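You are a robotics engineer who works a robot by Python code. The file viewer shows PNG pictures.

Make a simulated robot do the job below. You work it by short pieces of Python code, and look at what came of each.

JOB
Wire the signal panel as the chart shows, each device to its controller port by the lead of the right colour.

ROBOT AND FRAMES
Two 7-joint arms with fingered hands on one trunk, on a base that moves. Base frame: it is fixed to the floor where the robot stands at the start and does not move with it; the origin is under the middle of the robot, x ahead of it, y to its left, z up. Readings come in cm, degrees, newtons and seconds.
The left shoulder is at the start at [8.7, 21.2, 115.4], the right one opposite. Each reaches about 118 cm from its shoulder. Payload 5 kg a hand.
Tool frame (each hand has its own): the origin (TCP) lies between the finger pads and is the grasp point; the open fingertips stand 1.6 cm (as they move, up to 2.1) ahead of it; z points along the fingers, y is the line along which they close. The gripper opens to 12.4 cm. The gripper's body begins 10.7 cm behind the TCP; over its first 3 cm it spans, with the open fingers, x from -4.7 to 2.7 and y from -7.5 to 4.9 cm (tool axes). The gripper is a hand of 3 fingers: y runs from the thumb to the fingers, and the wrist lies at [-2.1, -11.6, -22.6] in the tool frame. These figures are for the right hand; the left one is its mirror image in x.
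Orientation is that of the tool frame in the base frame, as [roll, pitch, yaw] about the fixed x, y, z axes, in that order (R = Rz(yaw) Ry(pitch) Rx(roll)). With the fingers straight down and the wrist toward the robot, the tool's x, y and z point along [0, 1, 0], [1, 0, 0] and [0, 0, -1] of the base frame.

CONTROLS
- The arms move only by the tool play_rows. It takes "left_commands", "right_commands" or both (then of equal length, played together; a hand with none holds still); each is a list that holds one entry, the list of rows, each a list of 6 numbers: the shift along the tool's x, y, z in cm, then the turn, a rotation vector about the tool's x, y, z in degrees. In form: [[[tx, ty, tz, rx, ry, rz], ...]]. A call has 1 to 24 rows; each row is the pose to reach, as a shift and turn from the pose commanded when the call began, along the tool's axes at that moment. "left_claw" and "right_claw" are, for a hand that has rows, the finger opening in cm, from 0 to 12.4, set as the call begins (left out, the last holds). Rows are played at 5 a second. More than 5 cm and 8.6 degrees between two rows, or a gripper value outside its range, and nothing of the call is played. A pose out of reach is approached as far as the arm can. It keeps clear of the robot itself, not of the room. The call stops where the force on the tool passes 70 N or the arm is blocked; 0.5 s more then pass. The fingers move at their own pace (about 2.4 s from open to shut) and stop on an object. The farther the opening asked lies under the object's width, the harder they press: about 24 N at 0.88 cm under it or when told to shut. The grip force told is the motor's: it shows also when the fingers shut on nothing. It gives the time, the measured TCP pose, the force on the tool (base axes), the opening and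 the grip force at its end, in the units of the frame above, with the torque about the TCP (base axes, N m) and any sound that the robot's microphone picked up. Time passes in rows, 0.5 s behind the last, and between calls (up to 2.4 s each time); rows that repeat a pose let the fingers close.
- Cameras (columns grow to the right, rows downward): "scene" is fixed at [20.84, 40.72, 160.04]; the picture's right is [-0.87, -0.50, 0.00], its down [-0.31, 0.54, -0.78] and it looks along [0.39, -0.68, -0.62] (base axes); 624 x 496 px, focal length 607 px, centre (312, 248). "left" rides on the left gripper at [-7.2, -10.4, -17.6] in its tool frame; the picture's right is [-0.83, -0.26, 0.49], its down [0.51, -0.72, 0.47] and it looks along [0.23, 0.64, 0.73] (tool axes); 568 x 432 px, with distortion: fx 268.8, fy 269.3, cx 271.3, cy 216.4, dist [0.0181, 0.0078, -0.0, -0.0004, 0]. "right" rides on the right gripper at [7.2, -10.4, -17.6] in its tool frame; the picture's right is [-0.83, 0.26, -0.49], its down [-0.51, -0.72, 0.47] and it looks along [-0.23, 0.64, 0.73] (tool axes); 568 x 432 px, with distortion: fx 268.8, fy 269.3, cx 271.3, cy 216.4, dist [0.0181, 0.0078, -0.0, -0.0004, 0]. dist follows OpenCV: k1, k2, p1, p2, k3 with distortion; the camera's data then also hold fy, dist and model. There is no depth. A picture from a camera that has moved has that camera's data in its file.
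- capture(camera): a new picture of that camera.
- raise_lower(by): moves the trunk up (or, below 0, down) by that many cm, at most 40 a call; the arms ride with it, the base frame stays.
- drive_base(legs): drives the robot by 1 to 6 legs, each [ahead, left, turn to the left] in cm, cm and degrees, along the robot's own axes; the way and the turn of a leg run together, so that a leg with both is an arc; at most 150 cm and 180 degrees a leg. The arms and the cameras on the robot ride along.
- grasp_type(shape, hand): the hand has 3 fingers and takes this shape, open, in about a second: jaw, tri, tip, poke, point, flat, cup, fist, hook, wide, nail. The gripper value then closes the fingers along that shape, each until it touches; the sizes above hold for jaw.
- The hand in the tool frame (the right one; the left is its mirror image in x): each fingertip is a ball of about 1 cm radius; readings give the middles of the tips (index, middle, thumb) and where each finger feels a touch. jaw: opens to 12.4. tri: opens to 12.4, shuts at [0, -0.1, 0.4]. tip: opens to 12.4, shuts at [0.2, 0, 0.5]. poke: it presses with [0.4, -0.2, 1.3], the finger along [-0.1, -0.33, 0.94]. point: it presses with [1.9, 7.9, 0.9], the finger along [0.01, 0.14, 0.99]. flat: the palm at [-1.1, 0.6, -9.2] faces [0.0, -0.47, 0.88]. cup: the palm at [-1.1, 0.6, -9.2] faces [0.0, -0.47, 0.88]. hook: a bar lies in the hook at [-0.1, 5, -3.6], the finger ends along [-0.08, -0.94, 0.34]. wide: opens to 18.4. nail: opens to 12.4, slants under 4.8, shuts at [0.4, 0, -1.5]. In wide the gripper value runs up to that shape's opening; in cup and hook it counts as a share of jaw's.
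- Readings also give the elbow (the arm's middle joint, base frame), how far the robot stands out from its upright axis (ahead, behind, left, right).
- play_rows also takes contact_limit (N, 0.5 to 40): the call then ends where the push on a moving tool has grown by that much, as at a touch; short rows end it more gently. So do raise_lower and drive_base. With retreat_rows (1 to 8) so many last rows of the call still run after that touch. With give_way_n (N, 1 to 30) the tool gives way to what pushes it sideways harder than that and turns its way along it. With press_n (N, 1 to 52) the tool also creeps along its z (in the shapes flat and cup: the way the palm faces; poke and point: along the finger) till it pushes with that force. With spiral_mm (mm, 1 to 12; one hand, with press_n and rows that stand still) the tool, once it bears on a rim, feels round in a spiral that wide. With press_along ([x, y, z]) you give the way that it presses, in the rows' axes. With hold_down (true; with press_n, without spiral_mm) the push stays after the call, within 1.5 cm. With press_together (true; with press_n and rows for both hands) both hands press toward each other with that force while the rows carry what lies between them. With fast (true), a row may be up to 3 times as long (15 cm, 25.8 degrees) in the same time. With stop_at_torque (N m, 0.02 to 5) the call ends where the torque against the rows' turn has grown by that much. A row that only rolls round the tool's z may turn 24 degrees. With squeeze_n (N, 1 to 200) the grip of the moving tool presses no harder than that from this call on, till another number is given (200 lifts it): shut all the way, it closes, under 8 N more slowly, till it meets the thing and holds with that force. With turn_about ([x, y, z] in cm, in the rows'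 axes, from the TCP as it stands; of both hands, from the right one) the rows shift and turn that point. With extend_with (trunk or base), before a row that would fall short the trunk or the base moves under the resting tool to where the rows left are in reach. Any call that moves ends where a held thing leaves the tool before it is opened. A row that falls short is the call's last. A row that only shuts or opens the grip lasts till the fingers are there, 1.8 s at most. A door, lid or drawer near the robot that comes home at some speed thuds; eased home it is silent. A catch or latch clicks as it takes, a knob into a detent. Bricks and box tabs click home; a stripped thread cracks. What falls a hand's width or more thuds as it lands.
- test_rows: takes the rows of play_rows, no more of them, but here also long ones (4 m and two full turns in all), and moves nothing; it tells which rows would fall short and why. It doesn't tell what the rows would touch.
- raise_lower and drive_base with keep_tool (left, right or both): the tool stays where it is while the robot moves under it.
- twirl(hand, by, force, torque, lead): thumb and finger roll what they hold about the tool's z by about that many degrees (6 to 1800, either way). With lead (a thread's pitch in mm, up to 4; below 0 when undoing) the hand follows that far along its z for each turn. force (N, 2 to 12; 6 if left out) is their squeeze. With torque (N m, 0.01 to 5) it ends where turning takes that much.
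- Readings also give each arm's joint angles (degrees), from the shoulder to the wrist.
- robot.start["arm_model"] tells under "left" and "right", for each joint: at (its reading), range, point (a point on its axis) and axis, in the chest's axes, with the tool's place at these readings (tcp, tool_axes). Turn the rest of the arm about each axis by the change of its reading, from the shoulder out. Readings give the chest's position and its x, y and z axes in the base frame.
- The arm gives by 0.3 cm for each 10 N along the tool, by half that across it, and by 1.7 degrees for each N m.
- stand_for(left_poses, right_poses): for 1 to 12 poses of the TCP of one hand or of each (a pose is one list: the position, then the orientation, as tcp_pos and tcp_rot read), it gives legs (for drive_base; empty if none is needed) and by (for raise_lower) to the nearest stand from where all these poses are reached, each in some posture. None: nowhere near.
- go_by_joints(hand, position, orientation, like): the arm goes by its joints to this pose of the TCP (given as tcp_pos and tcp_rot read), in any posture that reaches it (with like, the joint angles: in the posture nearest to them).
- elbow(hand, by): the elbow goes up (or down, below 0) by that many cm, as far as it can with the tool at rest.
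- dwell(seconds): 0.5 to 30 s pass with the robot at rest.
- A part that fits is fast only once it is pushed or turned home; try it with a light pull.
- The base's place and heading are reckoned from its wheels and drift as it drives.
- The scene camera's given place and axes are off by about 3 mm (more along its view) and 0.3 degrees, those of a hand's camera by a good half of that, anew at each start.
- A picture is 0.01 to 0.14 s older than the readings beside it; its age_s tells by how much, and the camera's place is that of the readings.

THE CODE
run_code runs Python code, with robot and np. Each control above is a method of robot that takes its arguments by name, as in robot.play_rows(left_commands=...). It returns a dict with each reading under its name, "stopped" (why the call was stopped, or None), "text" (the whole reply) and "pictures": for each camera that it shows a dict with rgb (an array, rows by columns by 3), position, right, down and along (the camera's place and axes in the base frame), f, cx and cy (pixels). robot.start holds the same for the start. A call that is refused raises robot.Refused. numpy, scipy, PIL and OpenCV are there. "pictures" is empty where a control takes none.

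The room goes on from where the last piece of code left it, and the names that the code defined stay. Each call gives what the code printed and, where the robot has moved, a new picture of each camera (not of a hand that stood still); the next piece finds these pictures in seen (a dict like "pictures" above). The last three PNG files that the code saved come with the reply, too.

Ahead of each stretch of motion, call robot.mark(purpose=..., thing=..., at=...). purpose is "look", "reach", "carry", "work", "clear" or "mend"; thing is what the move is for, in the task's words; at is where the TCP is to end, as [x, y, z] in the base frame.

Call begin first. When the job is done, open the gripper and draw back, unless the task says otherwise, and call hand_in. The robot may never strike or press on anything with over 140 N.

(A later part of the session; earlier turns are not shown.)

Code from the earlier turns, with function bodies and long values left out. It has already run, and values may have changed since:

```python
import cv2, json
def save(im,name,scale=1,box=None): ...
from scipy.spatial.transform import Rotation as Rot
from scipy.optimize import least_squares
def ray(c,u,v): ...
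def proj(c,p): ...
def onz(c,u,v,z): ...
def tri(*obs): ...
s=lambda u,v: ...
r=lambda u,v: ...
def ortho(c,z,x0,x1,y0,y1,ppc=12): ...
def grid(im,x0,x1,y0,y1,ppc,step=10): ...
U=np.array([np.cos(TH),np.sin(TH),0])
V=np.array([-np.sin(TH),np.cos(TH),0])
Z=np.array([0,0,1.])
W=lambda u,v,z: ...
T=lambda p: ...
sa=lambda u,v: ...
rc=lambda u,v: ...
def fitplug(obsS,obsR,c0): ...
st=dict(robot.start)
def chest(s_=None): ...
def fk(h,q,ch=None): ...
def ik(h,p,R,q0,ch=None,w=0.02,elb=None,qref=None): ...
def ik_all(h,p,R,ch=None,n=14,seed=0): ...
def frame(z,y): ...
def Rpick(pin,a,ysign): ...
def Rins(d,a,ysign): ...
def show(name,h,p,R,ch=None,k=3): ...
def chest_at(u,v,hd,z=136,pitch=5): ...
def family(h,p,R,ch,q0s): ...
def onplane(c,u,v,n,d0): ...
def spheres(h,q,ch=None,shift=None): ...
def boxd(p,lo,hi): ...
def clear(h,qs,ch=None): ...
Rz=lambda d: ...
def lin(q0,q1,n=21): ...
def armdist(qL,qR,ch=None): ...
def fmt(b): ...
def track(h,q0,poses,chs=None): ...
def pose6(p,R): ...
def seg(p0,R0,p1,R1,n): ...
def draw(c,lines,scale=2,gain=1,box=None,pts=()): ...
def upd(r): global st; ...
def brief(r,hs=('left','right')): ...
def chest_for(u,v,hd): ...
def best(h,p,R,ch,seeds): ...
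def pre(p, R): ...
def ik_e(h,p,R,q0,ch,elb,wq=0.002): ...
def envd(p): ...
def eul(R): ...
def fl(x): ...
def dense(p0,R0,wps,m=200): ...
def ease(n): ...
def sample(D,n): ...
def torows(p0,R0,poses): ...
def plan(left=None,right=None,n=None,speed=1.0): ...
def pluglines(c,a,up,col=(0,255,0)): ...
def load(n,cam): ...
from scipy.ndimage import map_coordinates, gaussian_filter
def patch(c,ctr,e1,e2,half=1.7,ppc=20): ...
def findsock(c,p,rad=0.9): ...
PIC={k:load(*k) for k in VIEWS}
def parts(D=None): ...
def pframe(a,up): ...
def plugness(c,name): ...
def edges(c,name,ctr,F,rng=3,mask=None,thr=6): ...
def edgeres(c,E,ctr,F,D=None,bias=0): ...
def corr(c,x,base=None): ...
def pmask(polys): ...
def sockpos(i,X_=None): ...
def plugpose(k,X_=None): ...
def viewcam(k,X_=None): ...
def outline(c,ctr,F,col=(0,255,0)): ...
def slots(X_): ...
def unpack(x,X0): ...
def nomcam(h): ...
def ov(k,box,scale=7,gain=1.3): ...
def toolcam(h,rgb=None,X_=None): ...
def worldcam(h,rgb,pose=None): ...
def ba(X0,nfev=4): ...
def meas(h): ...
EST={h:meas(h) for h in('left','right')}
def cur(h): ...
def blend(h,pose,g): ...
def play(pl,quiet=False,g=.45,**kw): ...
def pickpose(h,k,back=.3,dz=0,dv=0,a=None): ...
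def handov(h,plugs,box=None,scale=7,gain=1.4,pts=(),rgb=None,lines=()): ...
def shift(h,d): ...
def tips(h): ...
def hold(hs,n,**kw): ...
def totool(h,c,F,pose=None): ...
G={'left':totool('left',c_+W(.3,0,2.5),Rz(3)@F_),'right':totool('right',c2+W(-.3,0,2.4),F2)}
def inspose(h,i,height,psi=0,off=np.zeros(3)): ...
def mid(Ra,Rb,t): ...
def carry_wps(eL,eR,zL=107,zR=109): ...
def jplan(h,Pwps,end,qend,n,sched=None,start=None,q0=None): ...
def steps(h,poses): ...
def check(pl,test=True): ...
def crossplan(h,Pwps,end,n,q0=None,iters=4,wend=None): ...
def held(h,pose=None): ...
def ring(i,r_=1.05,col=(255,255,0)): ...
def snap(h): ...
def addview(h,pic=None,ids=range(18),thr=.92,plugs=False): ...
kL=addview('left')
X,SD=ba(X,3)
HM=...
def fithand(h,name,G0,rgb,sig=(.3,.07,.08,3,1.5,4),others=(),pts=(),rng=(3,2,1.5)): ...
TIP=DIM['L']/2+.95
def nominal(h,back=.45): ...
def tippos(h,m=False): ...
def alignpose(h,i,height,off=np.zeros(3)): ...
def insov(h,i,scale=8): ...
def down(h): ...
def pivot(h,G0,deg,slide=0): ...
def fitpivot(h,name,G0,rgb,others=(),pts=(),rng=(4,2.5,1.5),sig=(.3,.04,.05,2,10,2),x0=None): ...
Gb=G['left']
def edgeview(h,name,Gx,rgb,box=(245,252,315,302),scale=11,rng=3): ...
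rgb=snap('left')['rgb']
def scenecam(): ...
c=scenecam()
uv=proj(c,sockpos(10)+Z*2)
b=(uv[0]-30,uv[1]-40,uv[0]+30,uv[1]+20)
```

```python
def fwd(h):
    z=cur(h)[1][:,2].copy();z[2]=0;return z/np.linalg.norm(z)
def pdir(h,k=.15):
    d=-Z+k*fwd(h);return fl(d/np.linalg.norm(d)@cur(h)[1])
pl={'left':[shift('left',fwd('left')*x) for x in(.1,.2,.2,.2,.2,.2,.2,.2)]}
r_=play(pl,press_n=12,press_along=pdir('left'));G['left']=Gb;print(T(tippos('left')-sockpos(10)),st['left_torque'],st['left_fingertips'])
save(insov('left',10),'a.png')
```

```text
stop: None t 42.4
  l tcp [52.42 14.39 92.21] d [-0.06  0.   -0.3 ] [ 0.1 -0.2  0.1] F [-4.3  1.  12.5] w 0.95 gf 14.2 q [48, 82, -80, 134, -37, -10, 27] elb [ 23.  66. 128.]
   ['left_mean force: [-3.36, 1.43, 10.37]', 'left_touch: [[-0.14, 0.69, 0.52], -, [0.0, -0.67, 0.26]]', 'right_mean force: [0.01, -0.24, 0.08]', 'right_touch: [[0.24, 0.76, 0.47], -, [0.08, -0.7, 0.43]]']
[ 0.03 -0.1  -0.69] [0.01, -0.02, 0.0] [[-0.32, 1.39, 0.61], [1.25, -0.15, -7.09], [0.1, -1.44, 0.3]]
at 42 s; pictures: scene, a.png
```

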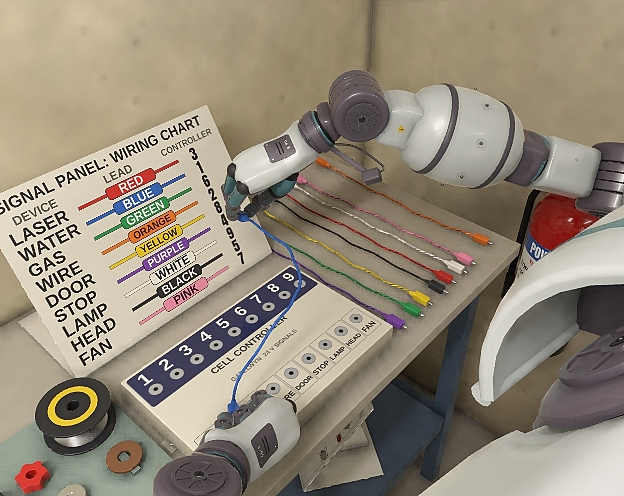

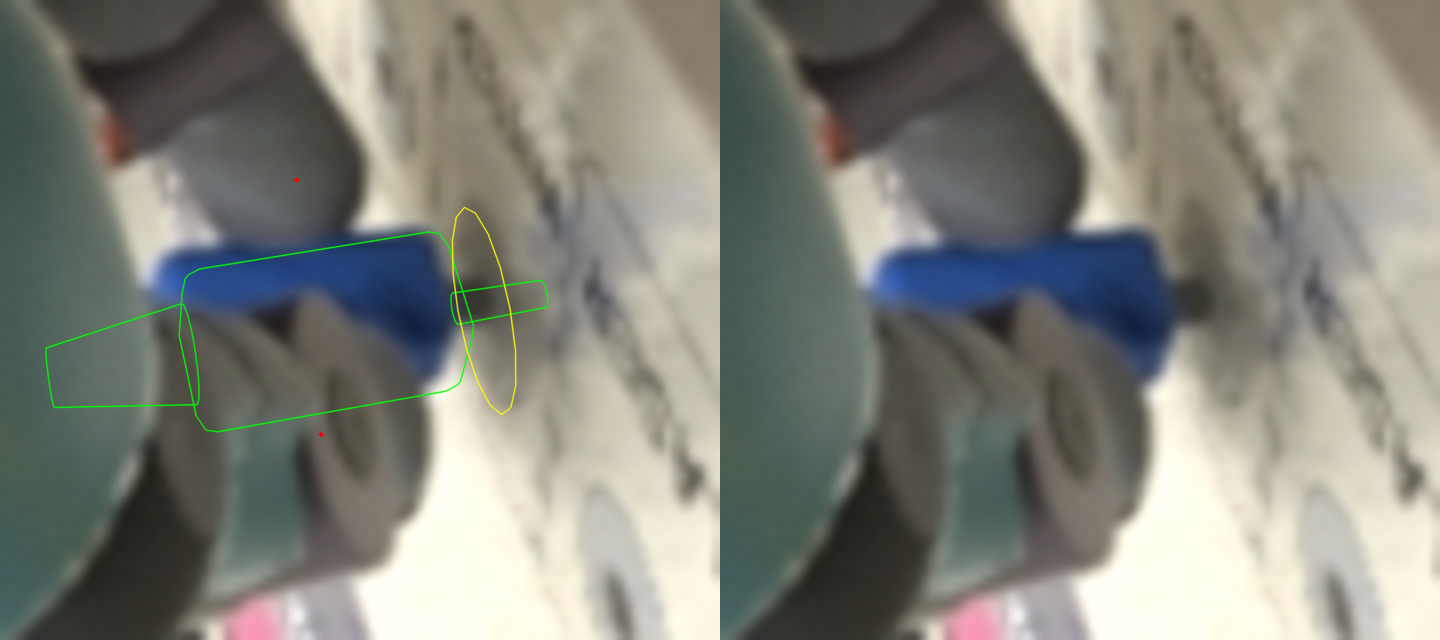

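```python
r_=hold(['left'],8,press_n=17,press_along=pdir('left',.1),squeeze_n=200,left_claw=0);print(T(tippos('left')-sockpos(10)),st['left_torque'],st['left_fingertips'])
save(insov('left',10),'a.png')
```

```text
stop: None t 44.1
  l tcp [52.39 14.41 92.45] d [-0.03  0.01  0.24] [-0.2  0.  -0.1] F [-4.1 -0.2 16.7] w 0.91 gf 23.7 q [47, 82, -80, 134, -38, -10, 28] elb [ 23.  66. 128.]
   ['left_mean force: [-4.11, 1.2, 15.31]', 'left_touch: [[-0.47, 0.73, 0.5], -, [-0.09, -0.67, 0.29]]', 'right_mean force: [0.11, -0.27, -0.06]', 'right_touch: [[0.07, 0.73, 0.45], -, [0.07, -0.72, 0.46]]']
[-0.01 -0.1  -0.45] [-0.08, 0.01, 0.04] [[-0.58, 1.33, 0.54], [1.25, -0.15, -7.09], [-0.02, -1.21, 0.27]]
at 44 s; pictures: scene, a.png
```

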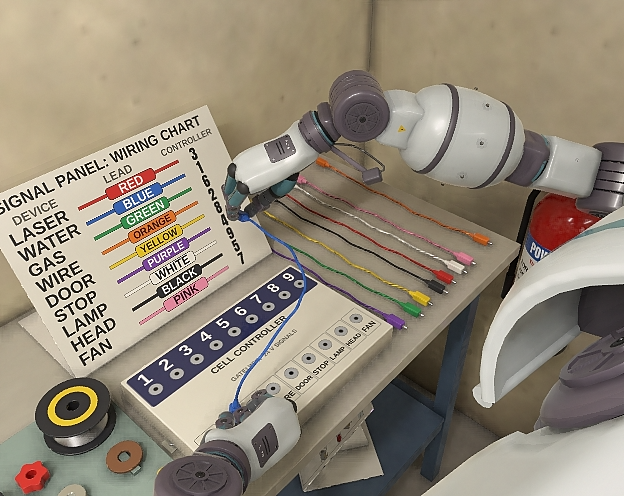

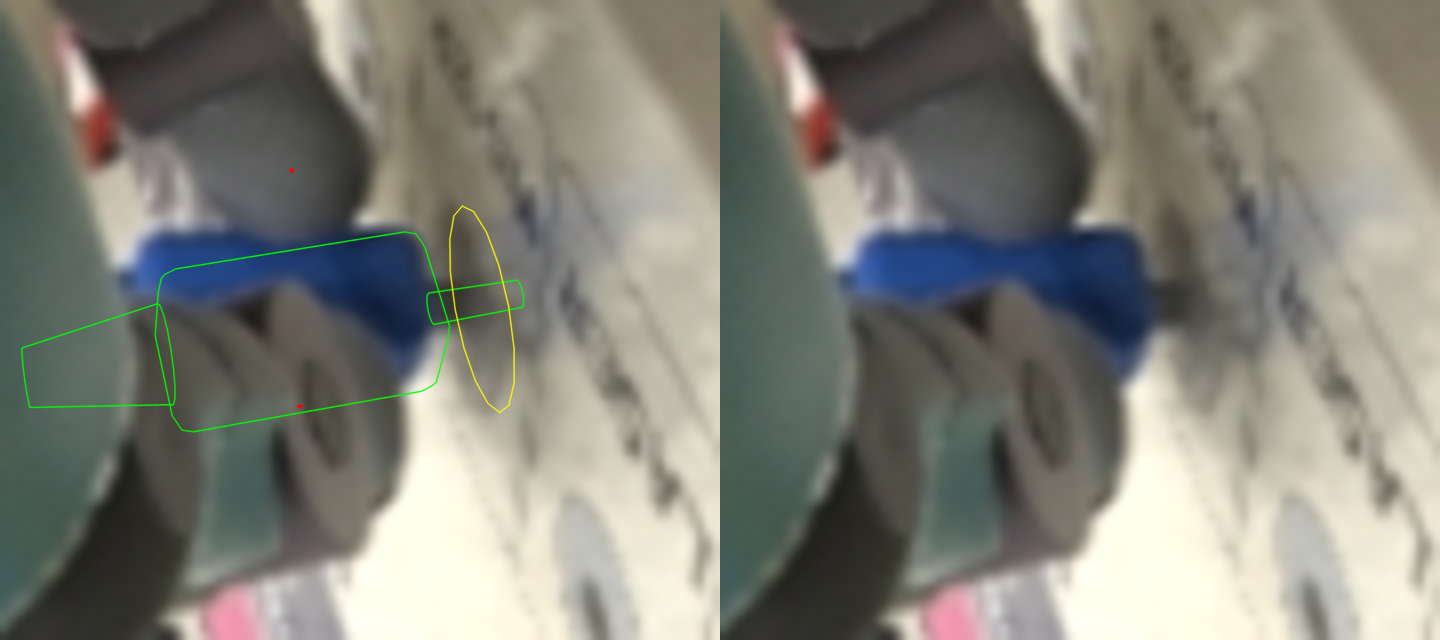

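```python
c=scenecam();uv=proj(c,sockpos(10)+Z*2);b=(uv[0]-25,uv[1]-32,uv[0]+25,uv[1]+14)
up=(sockpos(10)+Z*(.6+1.4),held('left')[1])
upF=pframe(-Z,-fwd('left'))
A=np.hstack([draw(c,outline(c,sockpos(10)+Z*2.0,upF),14,1.2,b),draw(c,[],14,1.2,b)])
cl=worldcam('left',snap('left')['rgb']);b2=(250,250,314,300)
B=np.hstack([draw(cl,outline(cl,sockpos(10)+Z*2.0,upF)+ring(10)+ring(10,.3),11,1.8,b2),draw(cl,[],11,2.2,b2)])
save(A,'a.png');save(B,'b.png')
print(proj(c,sockpos(10)+Z*4.8+U*.3)-proj(c,sockpos(10)+Z*4.8),proj(c,sockpos(10)+Z*4.8+V*.3)-proj(c,sockpos(10)+Z*4.8),proj(c,sockpos(10)+Z*5.1)-proj(c,sockpos(10)+Z*4.8))
print([(i,T(findsock(c,sockpos(i))[2]-sockpos(i))) for i in(0,1,2,14)])
```

```text
[-1.53 -1.24] [-1.7  1.4] [-0.2  -1.42]
[(0, array([-0.01, -0.  ,  0.  ])), (1, array([-0.  , -0.01,  0.  ])), (2, array([-0., -0.,  0.])), (14, array([ 0.01, -0.  ,  0.  ]))]
at 44 s; pictures: a.png, b.png
```

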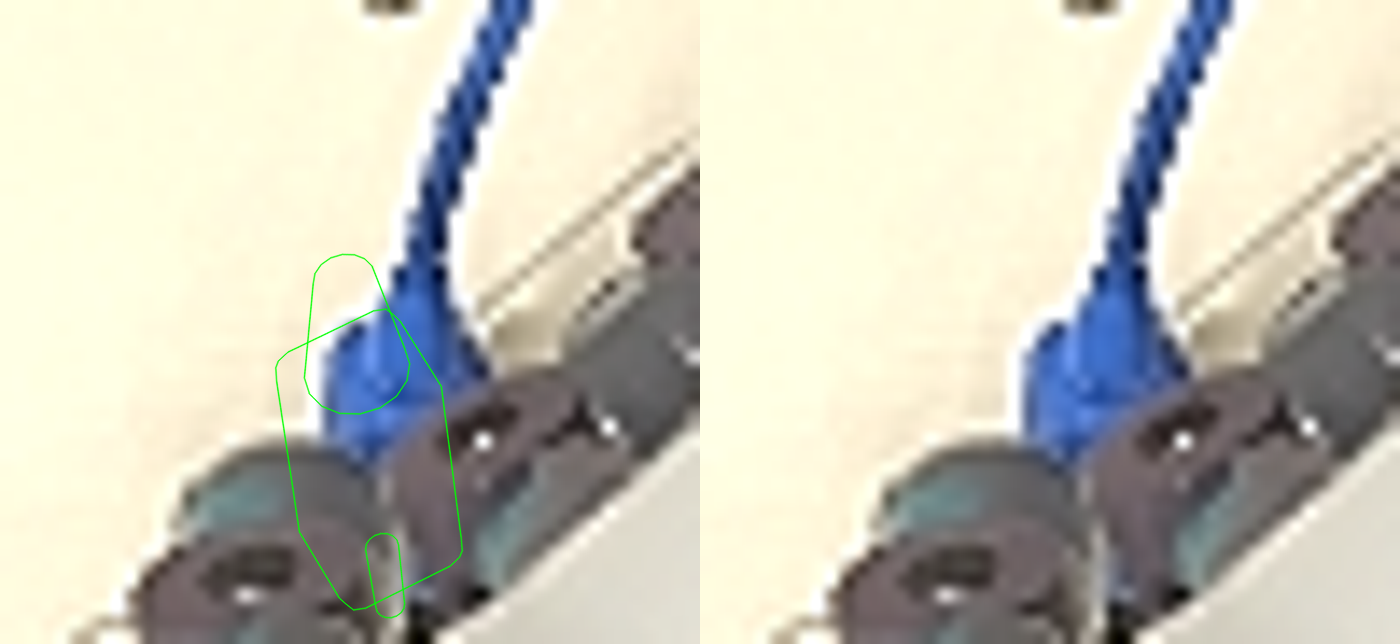

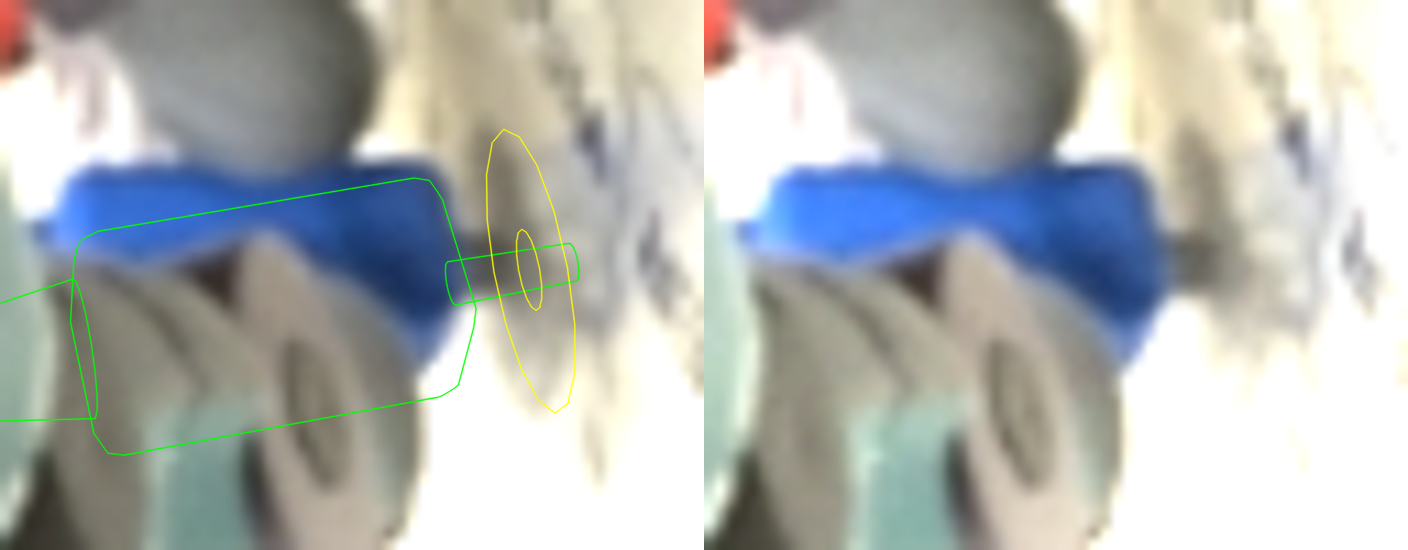

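```python
def rotabout(pose,pt,rv):
    M=Rot.from_rotvec(rv).as_matrix();return pt+M@(pose[0]-pt),M@pose[1]
ax=np.cross(Z,W(.62,.78,0));p0_=cur('left')
robot.mark(purpose='work',thing='blue plug into WATER',at=fl(p0_[0]))
pl={'left':[rotabout(p0_,sockpos(10)-Z*.2,ax*np.radians(a)) for a in(0,0,1.5,3,4.5,6,7.5,8.5,8.5,8.5,8.5)]}
r_=play(pl,press_n=9,press_along=down('left'));print(T(tippos('left')-sockpos(10)),st['left_torque'],st['left_fingertips'])
def lookins(h,i,depth=.95,gain=1.8):
    upF=pframe(-Z,-fwd(h));ctr=sockpos(i)+Z*(TIP-depth)
    c=scenecam();uv=proj(c,sockpos(i)+Z*2);b=(uv[0]-22,uv[1]-28,uv[0]+22,uv[1]+17)
    A=draw(c,outline(c,ctr,upF),11,1.2,b)
    cl=worldcam(h,snap(h)['rgb']);b2=(250,252,310,302) if h=='left' else (235,250,295,300)
    B=np.hstack([draw(cl,outline(cl,ctr,upF)+ring(i)+ring(i,.3),9,gain,b2),draw(cl,[],9,gain,b2)])
    return np.hstack([A[:450],B[:450]])
save(lookins('left',10),'a.png')
```

```text
stop: None t 46.6
  l tcp [52.73 14.81 92.4 ] d [ 0.1   0.09 -0.09] [-0.2  0.  -0.2] F [-2.9  1.6  9.4] w 0.9 gf 23.8 q [7, 79, -36, 131, -68, 1, 62] elb [ 19.  66. 124.]
   ['left_mean force: [-1.94, 1.62, 8.66]', 'left_touch: [[-0.65, 0.72, 0.46], -, [-0.29, -0.66, 0.35]]', 'right_mean force: [0.06, -0.52, 0.23]', 'right_touch: [[0.22, 0.7, 0.47], -, [-0.04, -0.7, 0.41]]']
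[ 0.06 -0.04 -0.53] [0.03, 0.0, -0.02] [[-0.69, 1.32, 0.46], [1.25, -0.15, -7.09], [-0.32, -1.44, 0.29]]
at 47 s; pictures: scene, left, a.png
```

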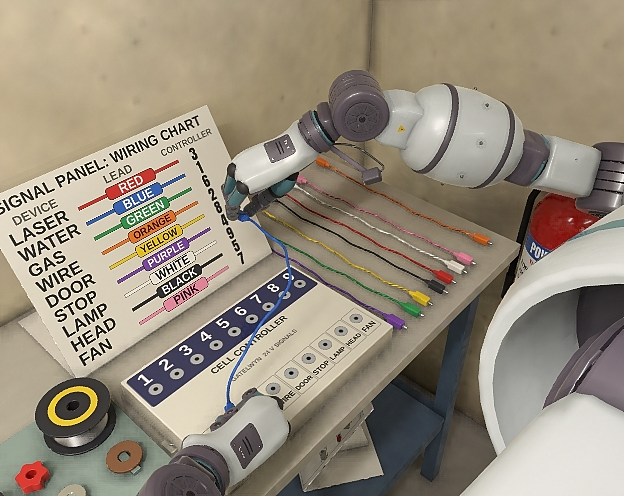

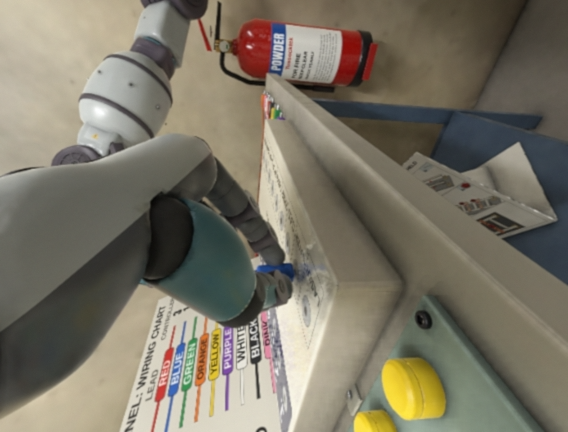

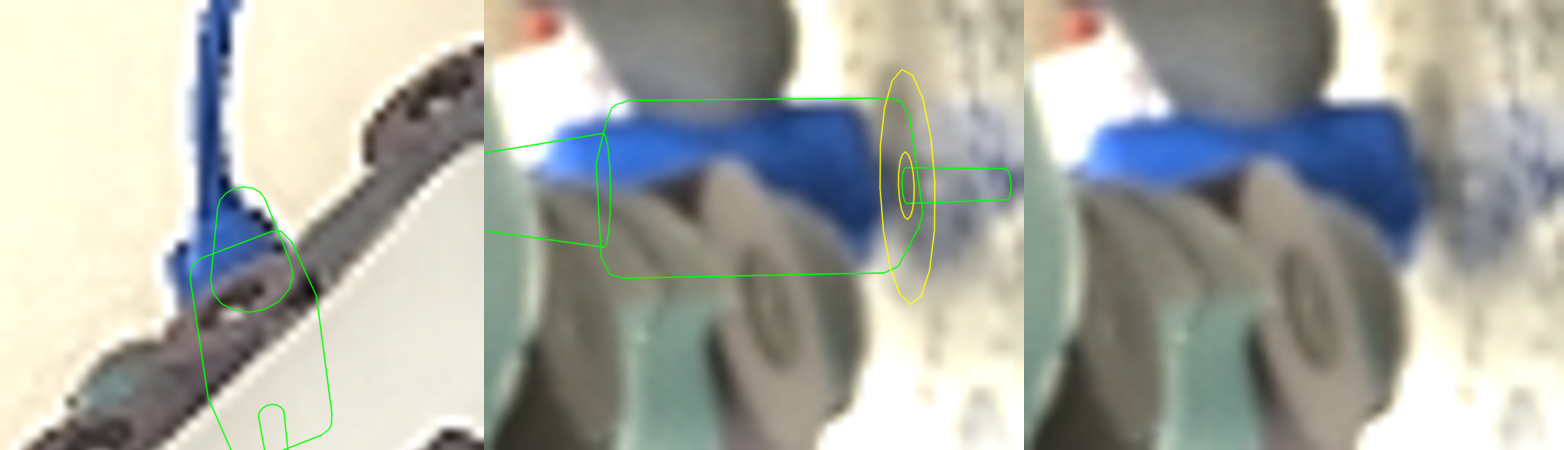

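```python
p0_=cur('left')
pl={'left':[rotabout(p0_,sockpos(10)-Z*.3,-ax*np.radians(a)) for a in(0,.5,1,1.5,2,2,2,2,2)]}
r_=play(pl,press_n=16,press_along=down('left'));print(T(tippos('left')-sockpos(10)),st['left_torque'],st['left_fingertips'])
save(lookins('left',10),'a.png')
```

```text
stop: None t 48.5
  l tcp [52.7  14.73 92.13] d [ 0.02 -0.01 -0.27] [-0.1  0.1  0.4] F [-3.1  0.7 15.2] w 0.89 gf 24.1 q [22, 81, -53, 131, -65, -3, 59] elb [ 21.  66. 126.]
   ['left_mean force: [-3.43, 1.94, 15.01]', 'left_touch: [[-0.64, 0.65, 0.53], -, [-0.3, -0.64, 0.51]]', 'right_mean force: [0.0, -0.34, -0.21]', 'right_touch: [[0.2, 0.75, 0.48], -, [0.08, -0.67, 0.43]]', 'heard: snap']
[ 0.09 -0.04 -0.8 ] [0.01, -0.02, -0.01] [[-0.61, 1.41, 0.48], [1.25, -0.15, -7.09], [-0.13, -1.39, 0.31]]
at 49 s; pictures: scene, a.png
```

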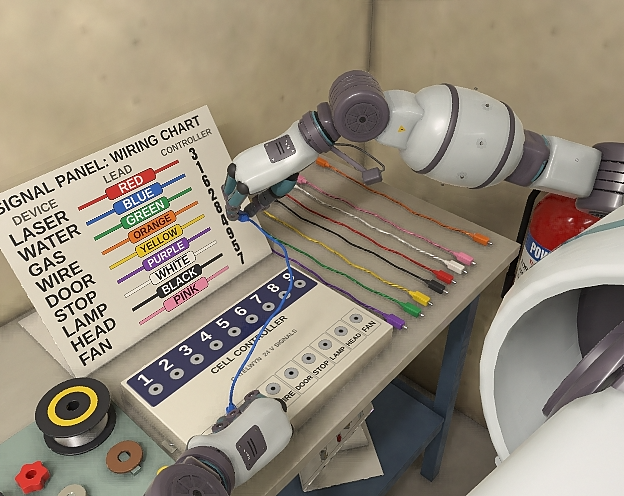

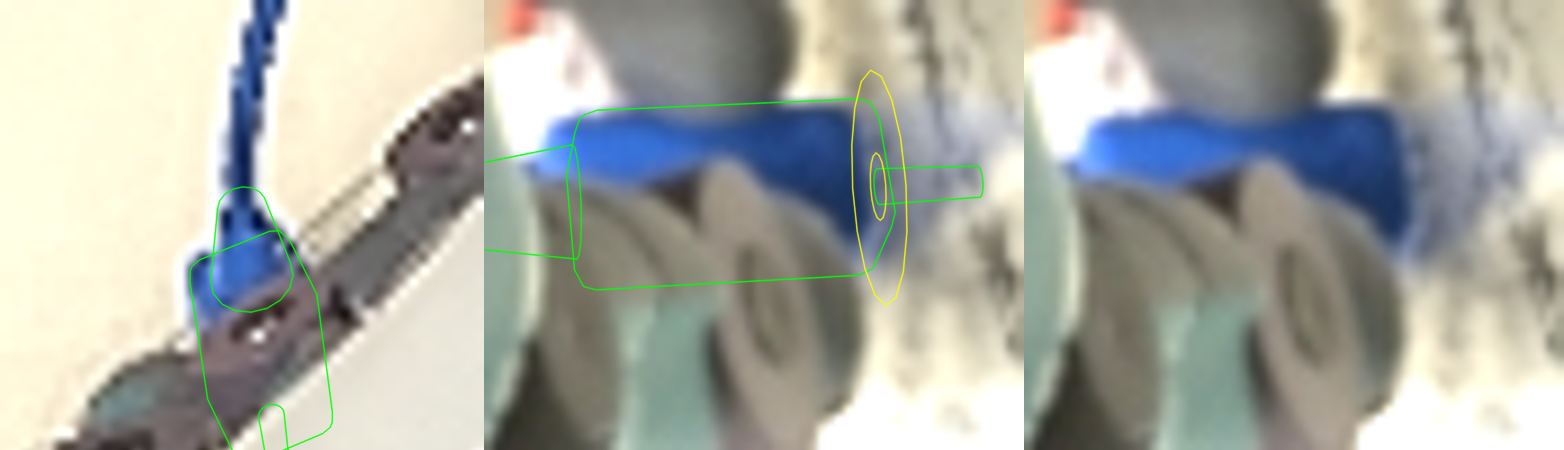

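```python
robot.mark(purpose='clear',thing='blue plug in WATER',at=fl(cur('left')[0]+W(-5,3,2)))
pl=plan(left=[shift('left',W(-5,3,2.0))],n=5);pl['left']=[shift('left',Z*.15)]*2+pl['left']
r_=play(pl,left_claw=2.6)
G['right']=fithand('right','blue',nominal('right'),snap('right')['rgb'])
eRf=inspose('right',0,2.0)
qe,e=ik_e('right',*eRf,[62,19,-79,102,22,-45,96],None,W(36,-44,114));qs=lin(np.array(st['right_joint angles']),qe)
print(qe.round(0),fmt(clear('right',qs)),min(armdist(st['left_joint angles'],q) for q in qs),[T(fk('right',q)[0]).round(0).tolist() for q in qs[::4]])
```

```text
stop: None t 50.4
  l tcp [47.75 17.69 93.57] d [ 0.05 -0.04 -0.56] [0.1 0.3 0.1] F [-0.9 -0.2  0.5] w 2.94 gf 0.1 q [4, 90, -42, 136, -96, -11, 90] elb [ 20.  67. 133.]
   ['right_touch: [[0.26, 0.7, 0.51], -, [-0.03, -0.74, 0.4]]']
right fit [-0.42  0.05  0.03  0.44 -0.24  0.09] n [24] rms 0.43
[ 73.  22. -89. 104.  23. -42. 107.] {'table': (7.1, 'hand', 20), 'panel': (3.4, 'hand', 20), 'chart': (11.4, 'hand', 0), 'ext': (5.4, 'up', 0), 'jig': (3.7, 'hand', 20)} (12.4, 'hand', 'hand') [[74.0, -8.0, 104.0], [68.0, 6.0, 109.0], [66.0, 14.0, 115.0], [68.0, 17.0, 115.0], [70.0, 18.0, 108.0], [66.0, 17.0, 95.0]]
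at 50 s; pictures: scene, left
```

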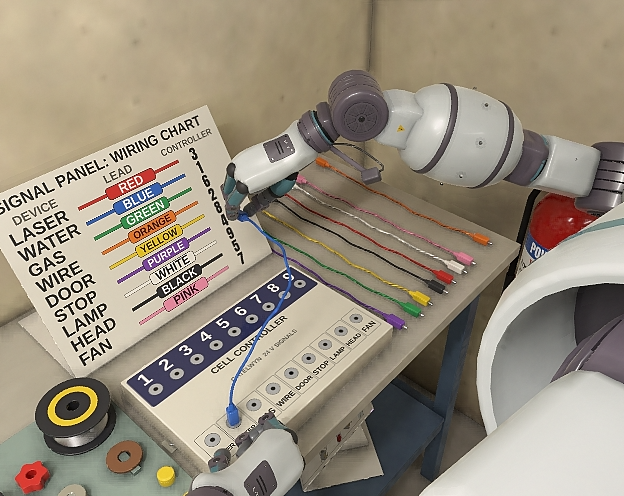

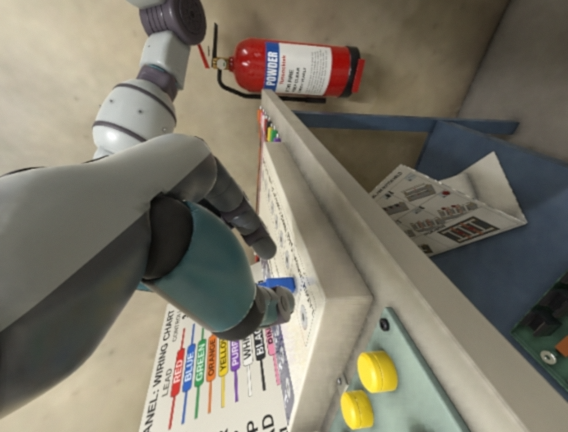

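```python
EST['left']=meas('left')
robot.mark(purpose='carry',thing='blue plug to port 1',at=fl(eRf[0]))
r_=upd(robot.go_by_joints(hand='right',position=fl(eRf[0]),orientation=eul(eRf[1]),like=fl(qe)));brief(r_,('right',));print(blend('right',eRf,.4))
def multi(h,i,plug=True):
    o='left' if h=='right' else 'right';ims=[];tgt=sockpos(i)+Z*2.5
    for c,w_,g_ in((scenecam(),22,1.2),(worldcam(h,snap(h)['rgb']),42,1.4),(worldcam(o,snap(o)['rgb']),32,1.3)):
        uv=proj(c,tgt)
        if (tgt-c['position'])@c['along']<3 or not(0<uv[0]<c['rgb'].shape[1] and 0<uv[1]<c['rgb'].shape[0]):continue
        x0,y0=int(uv[0])-w_,int(uv[1])-w_;b=(x0,y0,x0+2*w_,y0+2*w_);sc=520/(2*w_)
        ims.append(np.vstack([draw(c,(outline(c,*held(h)) if plug else [])+ring(i),sc,g_,b)[:518,:518],draw(c,[],sc,g_,b)[:518,:518]]))
    return np.hstack(ims)
save(multi('right',0),'a.png')
```

```text
stop: None t 61.8
  right tcp [65.78 17.01 94.55] F [ 0.13  0.34 -0.4 ] w 0.81 gf 6.2 q [70, 21, -86, 104, 24, -43, 104] elb [ 38. -42. 111.]
(array([-0.02, -0.1 , -0.02]), array([-0.04, -0.02, -0.13]))
at 62 s; pictures: scene, right, a.png
```

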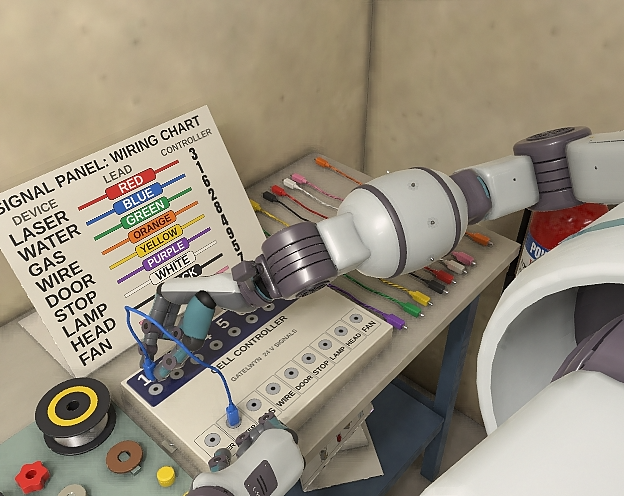

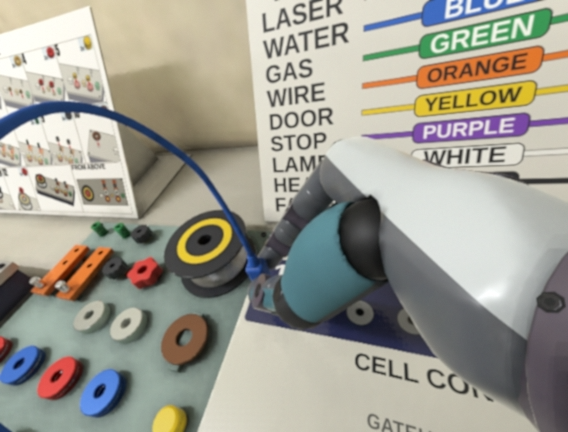

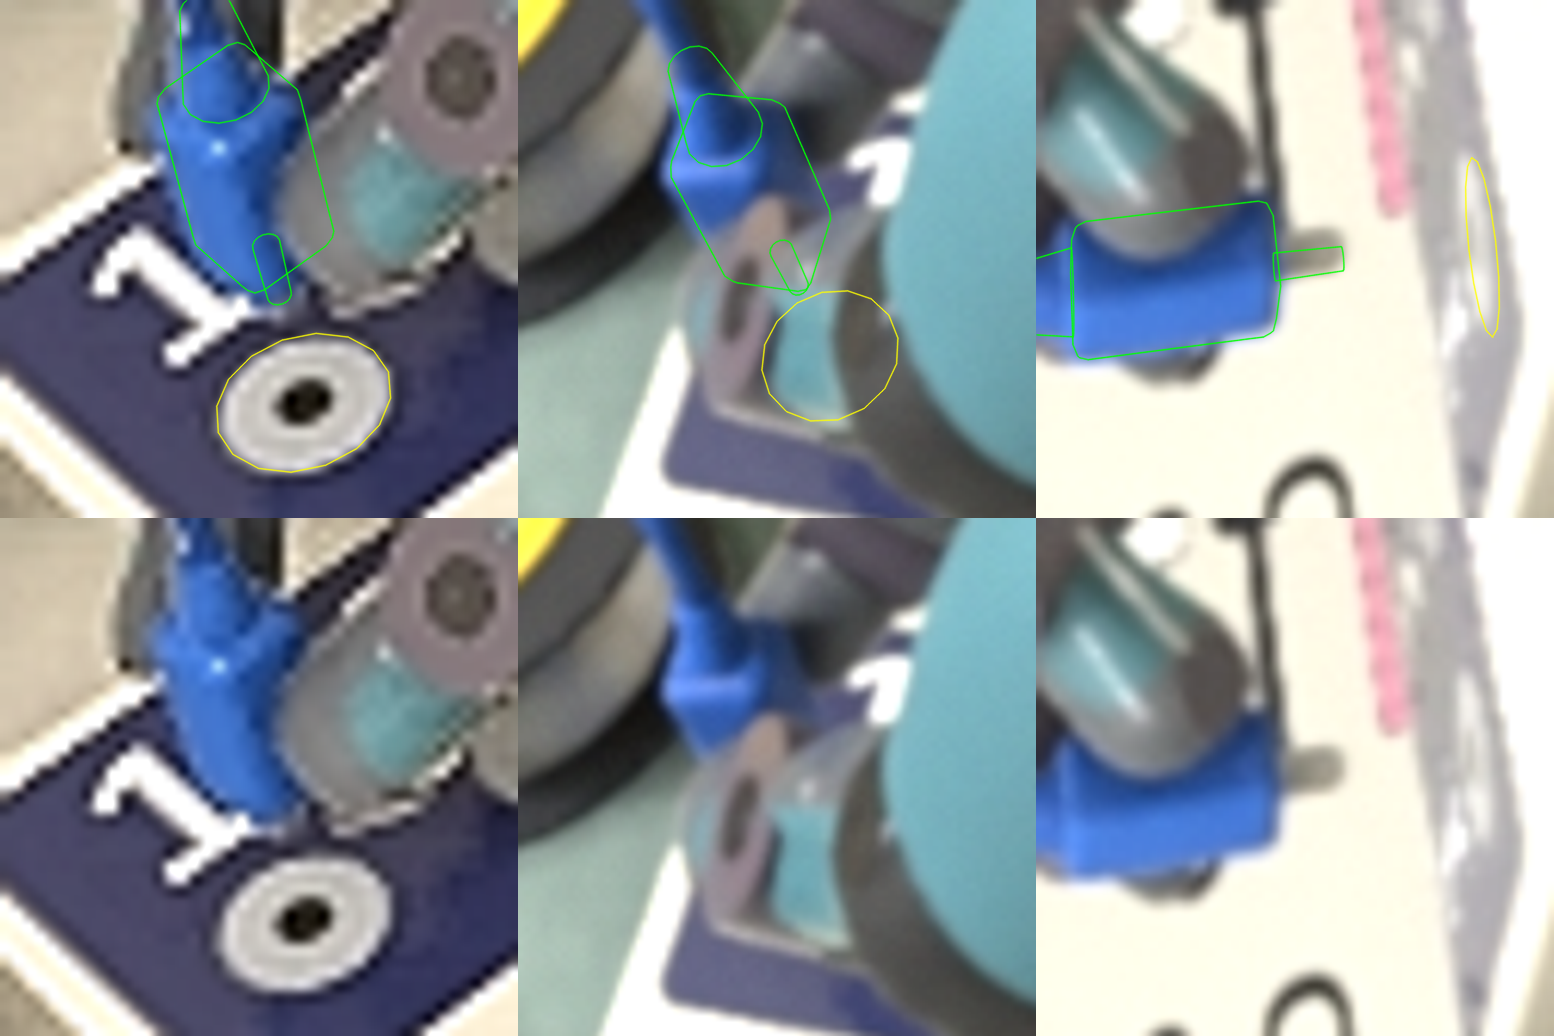

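```python
_edges0=edges
def edges(c,name,ctr,F,rng=3,mask=None,thr=6):
    E=_edges0(c,name,ctr,F,rng,mask,thr)
    if len(E)==0:return E
    im=np.asarray(c['rgb']).astype(float);ss=np.arange(-2.5,2.51,.25);out=[]
    for e in E:
        pr=np.stack([map_coordinates(im[...,k],(e[2]+e[4]*ss,e[1]+e[3]*ss),order=1,mode='nearest') for k in range(3)],1)
        a,b=pr[:3].mean(0),pr[-3:].mean(0);d=b-a
        if d@d<200:continue
        t=np.clip((pr-a)@d/(d@d),0,1);off=2.5-.25*(t[:-1]+t[1:]).sum()/2
        if abs(off)<1.5:out.append((e[0],e[1]+e[3]*off,e[2]+e[4]*off,e[3],e[4]))
    return np.array(out)
def fingermask(c,h,ctr):
    p,R=cur(h);m=np.zeros(c['rgb'].shape[:2],np.uint8);dz=(ctr-c['position'])@c['along']
    for t,sg in((st[h+'_fingertips'][0],1),(st[h+'_fingertips'][2],-1)):
        for k in range(7):
            q=p+R@(np.array(t)+k*np.array([0,.45*sg,-.9]));z=(q-c['position'])@c['along']
            if np.linalg.norm(q-c['position'])<np.linalg.norm(ctr-c['position'])+.3:
                cv2.circle(m,tuple(int(round(x)) for x in proj(c,q)),int(round(c['f']*(1.1 if k==0 else 1.3)/z+1)),1,-1)
    return m>0
def intool(c,pose):
    p,R=pose;d=dict(c)
    for k in('right','down','along'):d[k]=c[k]@R
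    d['position']=(c['position']-p)@R;return d
def fitall(h,name,G0,use=('scene','other'),sig=(.3,.06,.07,3,2.5,3),pts=(),rng=(3,2,1.5),verbose=True):
    "in-hand pose plus the error of the hand's own place; returns G and that error (base frame)"
    o='left' if h=='right' else 'right';pose=cur(h);sig=np.array(sig,float);ctr=pose[0]+pose[1]@G0[0]
    cams=[(toolcam(h,snap(h)['rgb']),HM[h],0)]
    if 'scene' in use:c=scenecam();cams.append((intool(c,pose),fingermask(c,h,ctr),1))
    if 'other' in use:c=worldcam(o,snap(o)['rgb']);cams.append((intool(c,pose),fingermask(c,h,ctr),2))
    t=np.array([-.14,-.05,.45]) if h=='left' else np.array([.16,-.07,.43])
    def P(x,k):
        M=Rot.from_rotvec(G0[1]@np.radians(x[3:6])).as_matrix();g=t+M@(G0[0]+G0[1]@x[:3]-t)
        return g+(x[6:9] if k else 0)+(x[9:12] if k==2 else 0),M@G0[1]
    S_=np.r_[sig,[.09]*3,[.1]*3];x=np.zeros(12)
    for r_ in rng:
        Es=[edges(c,name,*P(x,k),rng=r_ if k==0 else min(r_,2),mask=m,thr=4) for c,m,k in cams]
        def res(x):
            r=[edgeres(c,E,*P(x,k))/(.6 if k==1 else .8) for (c,m,k),E in zip(cams,Es) if len(E)]
            r=[np.sign(a)*np.sqrt(2*np.log1p(a*a/2)) for a in r]
            return np.concatenate(r+[(proj(cams[j][0],P(x,cams[j][2])[0]+P(x,0)[1][:,0]*d)-uv)/s_ for j,d,uv,s_ in pts]+[x/S_])
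        f=least_squares(res,x,x_scale=S_);x=f.x
    sd=np.sqrt(np.diag(np.linalg.inv(f.jac.T@f.jac)))
    if verbose:print(h,'fit',x[:6],'sd',sd[3:6].round(1),'hand err',T(pose[1]@x[6:9]),'n',[len(E) for E in Es],'rms',np.sqrt(np.mean(f.fun**2)).round(2))
    return P(x,0),pose[1]@x[6:9]
G['right'],err=fitall('right','blue',nominal('right',.1))
EST['right']=(cur('right')[0]+err,cur('right')[1])
print(T(tippos('right')-sockpos(0)),T(held('right')[1][:,0]))
save(multi('right',0)[:518],'a.png')
```

```text
right fit [-0.03  0.   -0.04  2.07 -0.09 -0.33] sd [2.  0.5 0.7] hand err [-0.06  0.11 -0.04] n [38, 25, 50] rms 0.68
[-0.11  0.15  1.9 ] [-0.01  0.   -1.  ]
at 62 s; pictures: a.png
```

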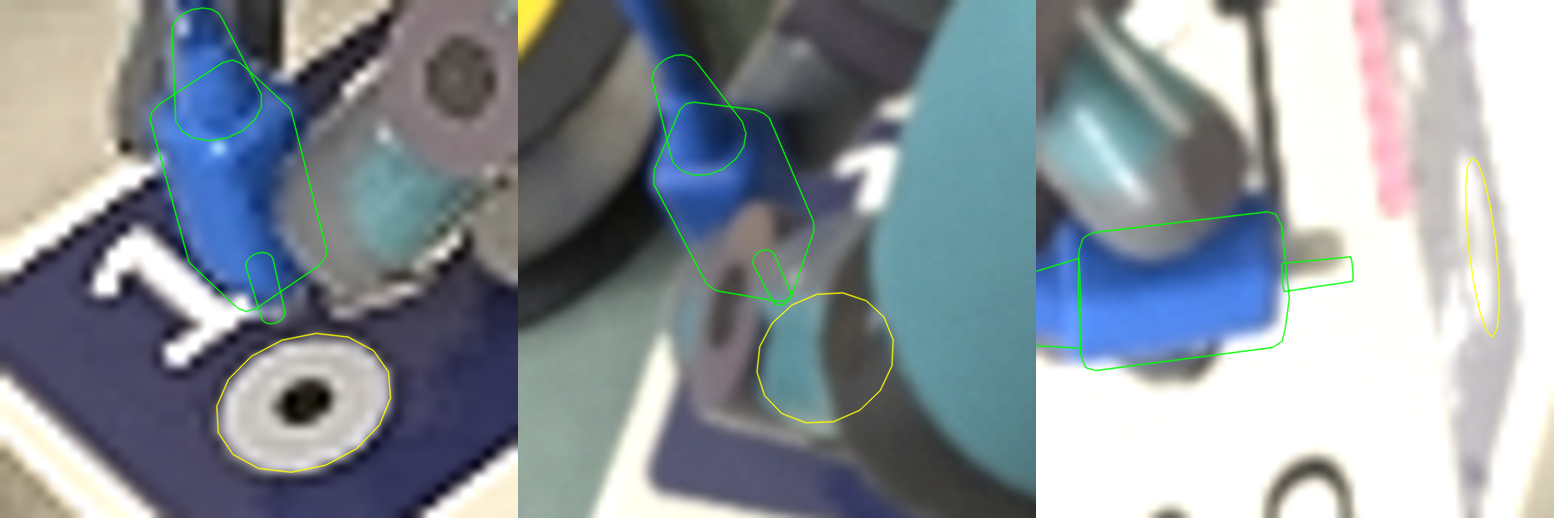

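```python
c=worldcam('left',snap('left')['rgb']);uv=proj(c,sockpos(0));b=(int(uv[0])-50,int(uv[1])-135,int(uv[0])+35,int(uv[1])+25)
Ls=sum([ring(i) for i in(0,1,2,3,9,10)],[])+outline(c,*held('right'))+outline(c,sockpos(10)+Z*1.4,pframe(-Z,-fwd('left')))
save(np.hstack([draw(c,Ls,7,1,b),draw(c,[],7,1,b)]),'a.png')
```

```text
at 62 s; pictures: a.png
```

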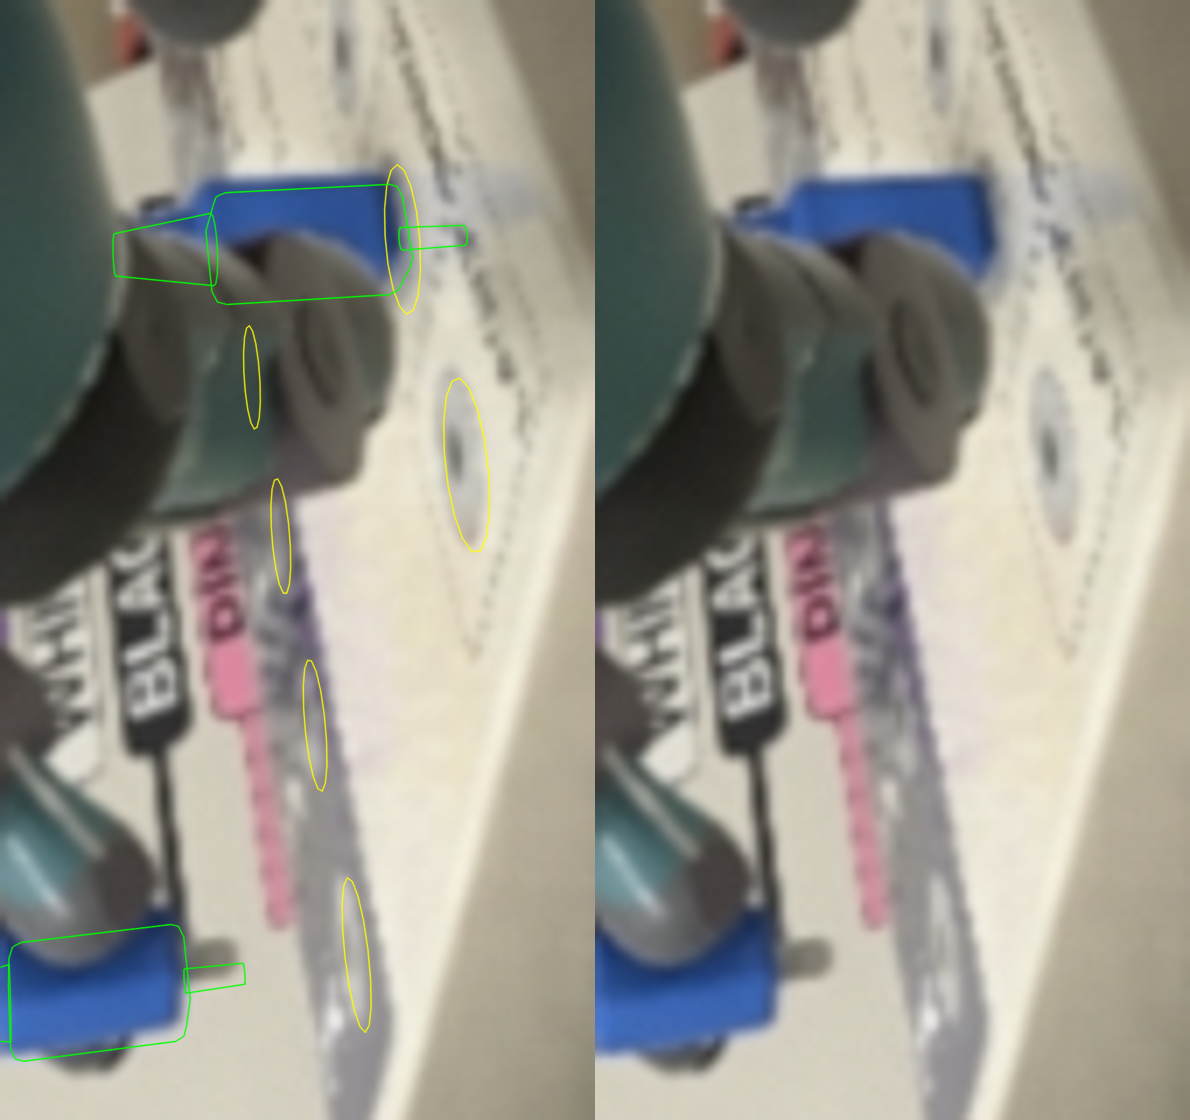

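```python
robot.mark(purpose='work',thing='blue plug into port 1',at=fl(alignpose('right',0,-.95)[0]))
pl={'right':[alignpose('right',0,z,W(-.02,.03,0)) for z in(1.3,.7,.3,.05,-.1)]}
r_=play(pl,g=.2)
r_=hold(['right'],10,press_n=14,press_along=pdir('right',.1));print(T(tippos('right')-sockpos(0)),st['right_torque'],st['right_fingertips'])
save(multi('right',0),'a.png')
```

```text
stop: None t 63.1
  r tcp [65.99 16.92 92.66] d [ 0.18 -0.15  0.13] [-0.2  0.1  0. ] F [ 0.8 -0.4  2.4] w 0.81 gf 6.2 q [69, 21, -86, 103, 22, -42, 103] elb [ 37. -41. 110.]
   ['right_touch: [[0.18, 0.73, 0.52], -, [0.11, -0.6, 0.42]]']
stop: None t 65.3
  r tcp [65.91 17.01 91.67] d [ 0.07 -0.02 -0.88] [ 0.3 -0.2  0.1] F [ 0.1 -3.6 11.1] w 0.99 gf 14.7 q [68, 21, -86, 102, 21, -41, 103] elb [ 37. -41. 109.]
   ['left_mean force: [0.1, 0.07, -0.14]', 'right_mean force: [-0.04, -1.81, 8.4]', 'right_touch: [[0.38, 0.71, 0.56], -, [0.24, -0.71, 0.45]]', 'heard: snap']
[ 0.09 -0.01 -0.95] [0.04, 0.0, 0.01] [[0.29, 1.26, 0.47], [-1.27, -0.22, -7.19], [0.0, -1.45, 0.29]]
at 65 s; pictures: scene, right, a.png
```

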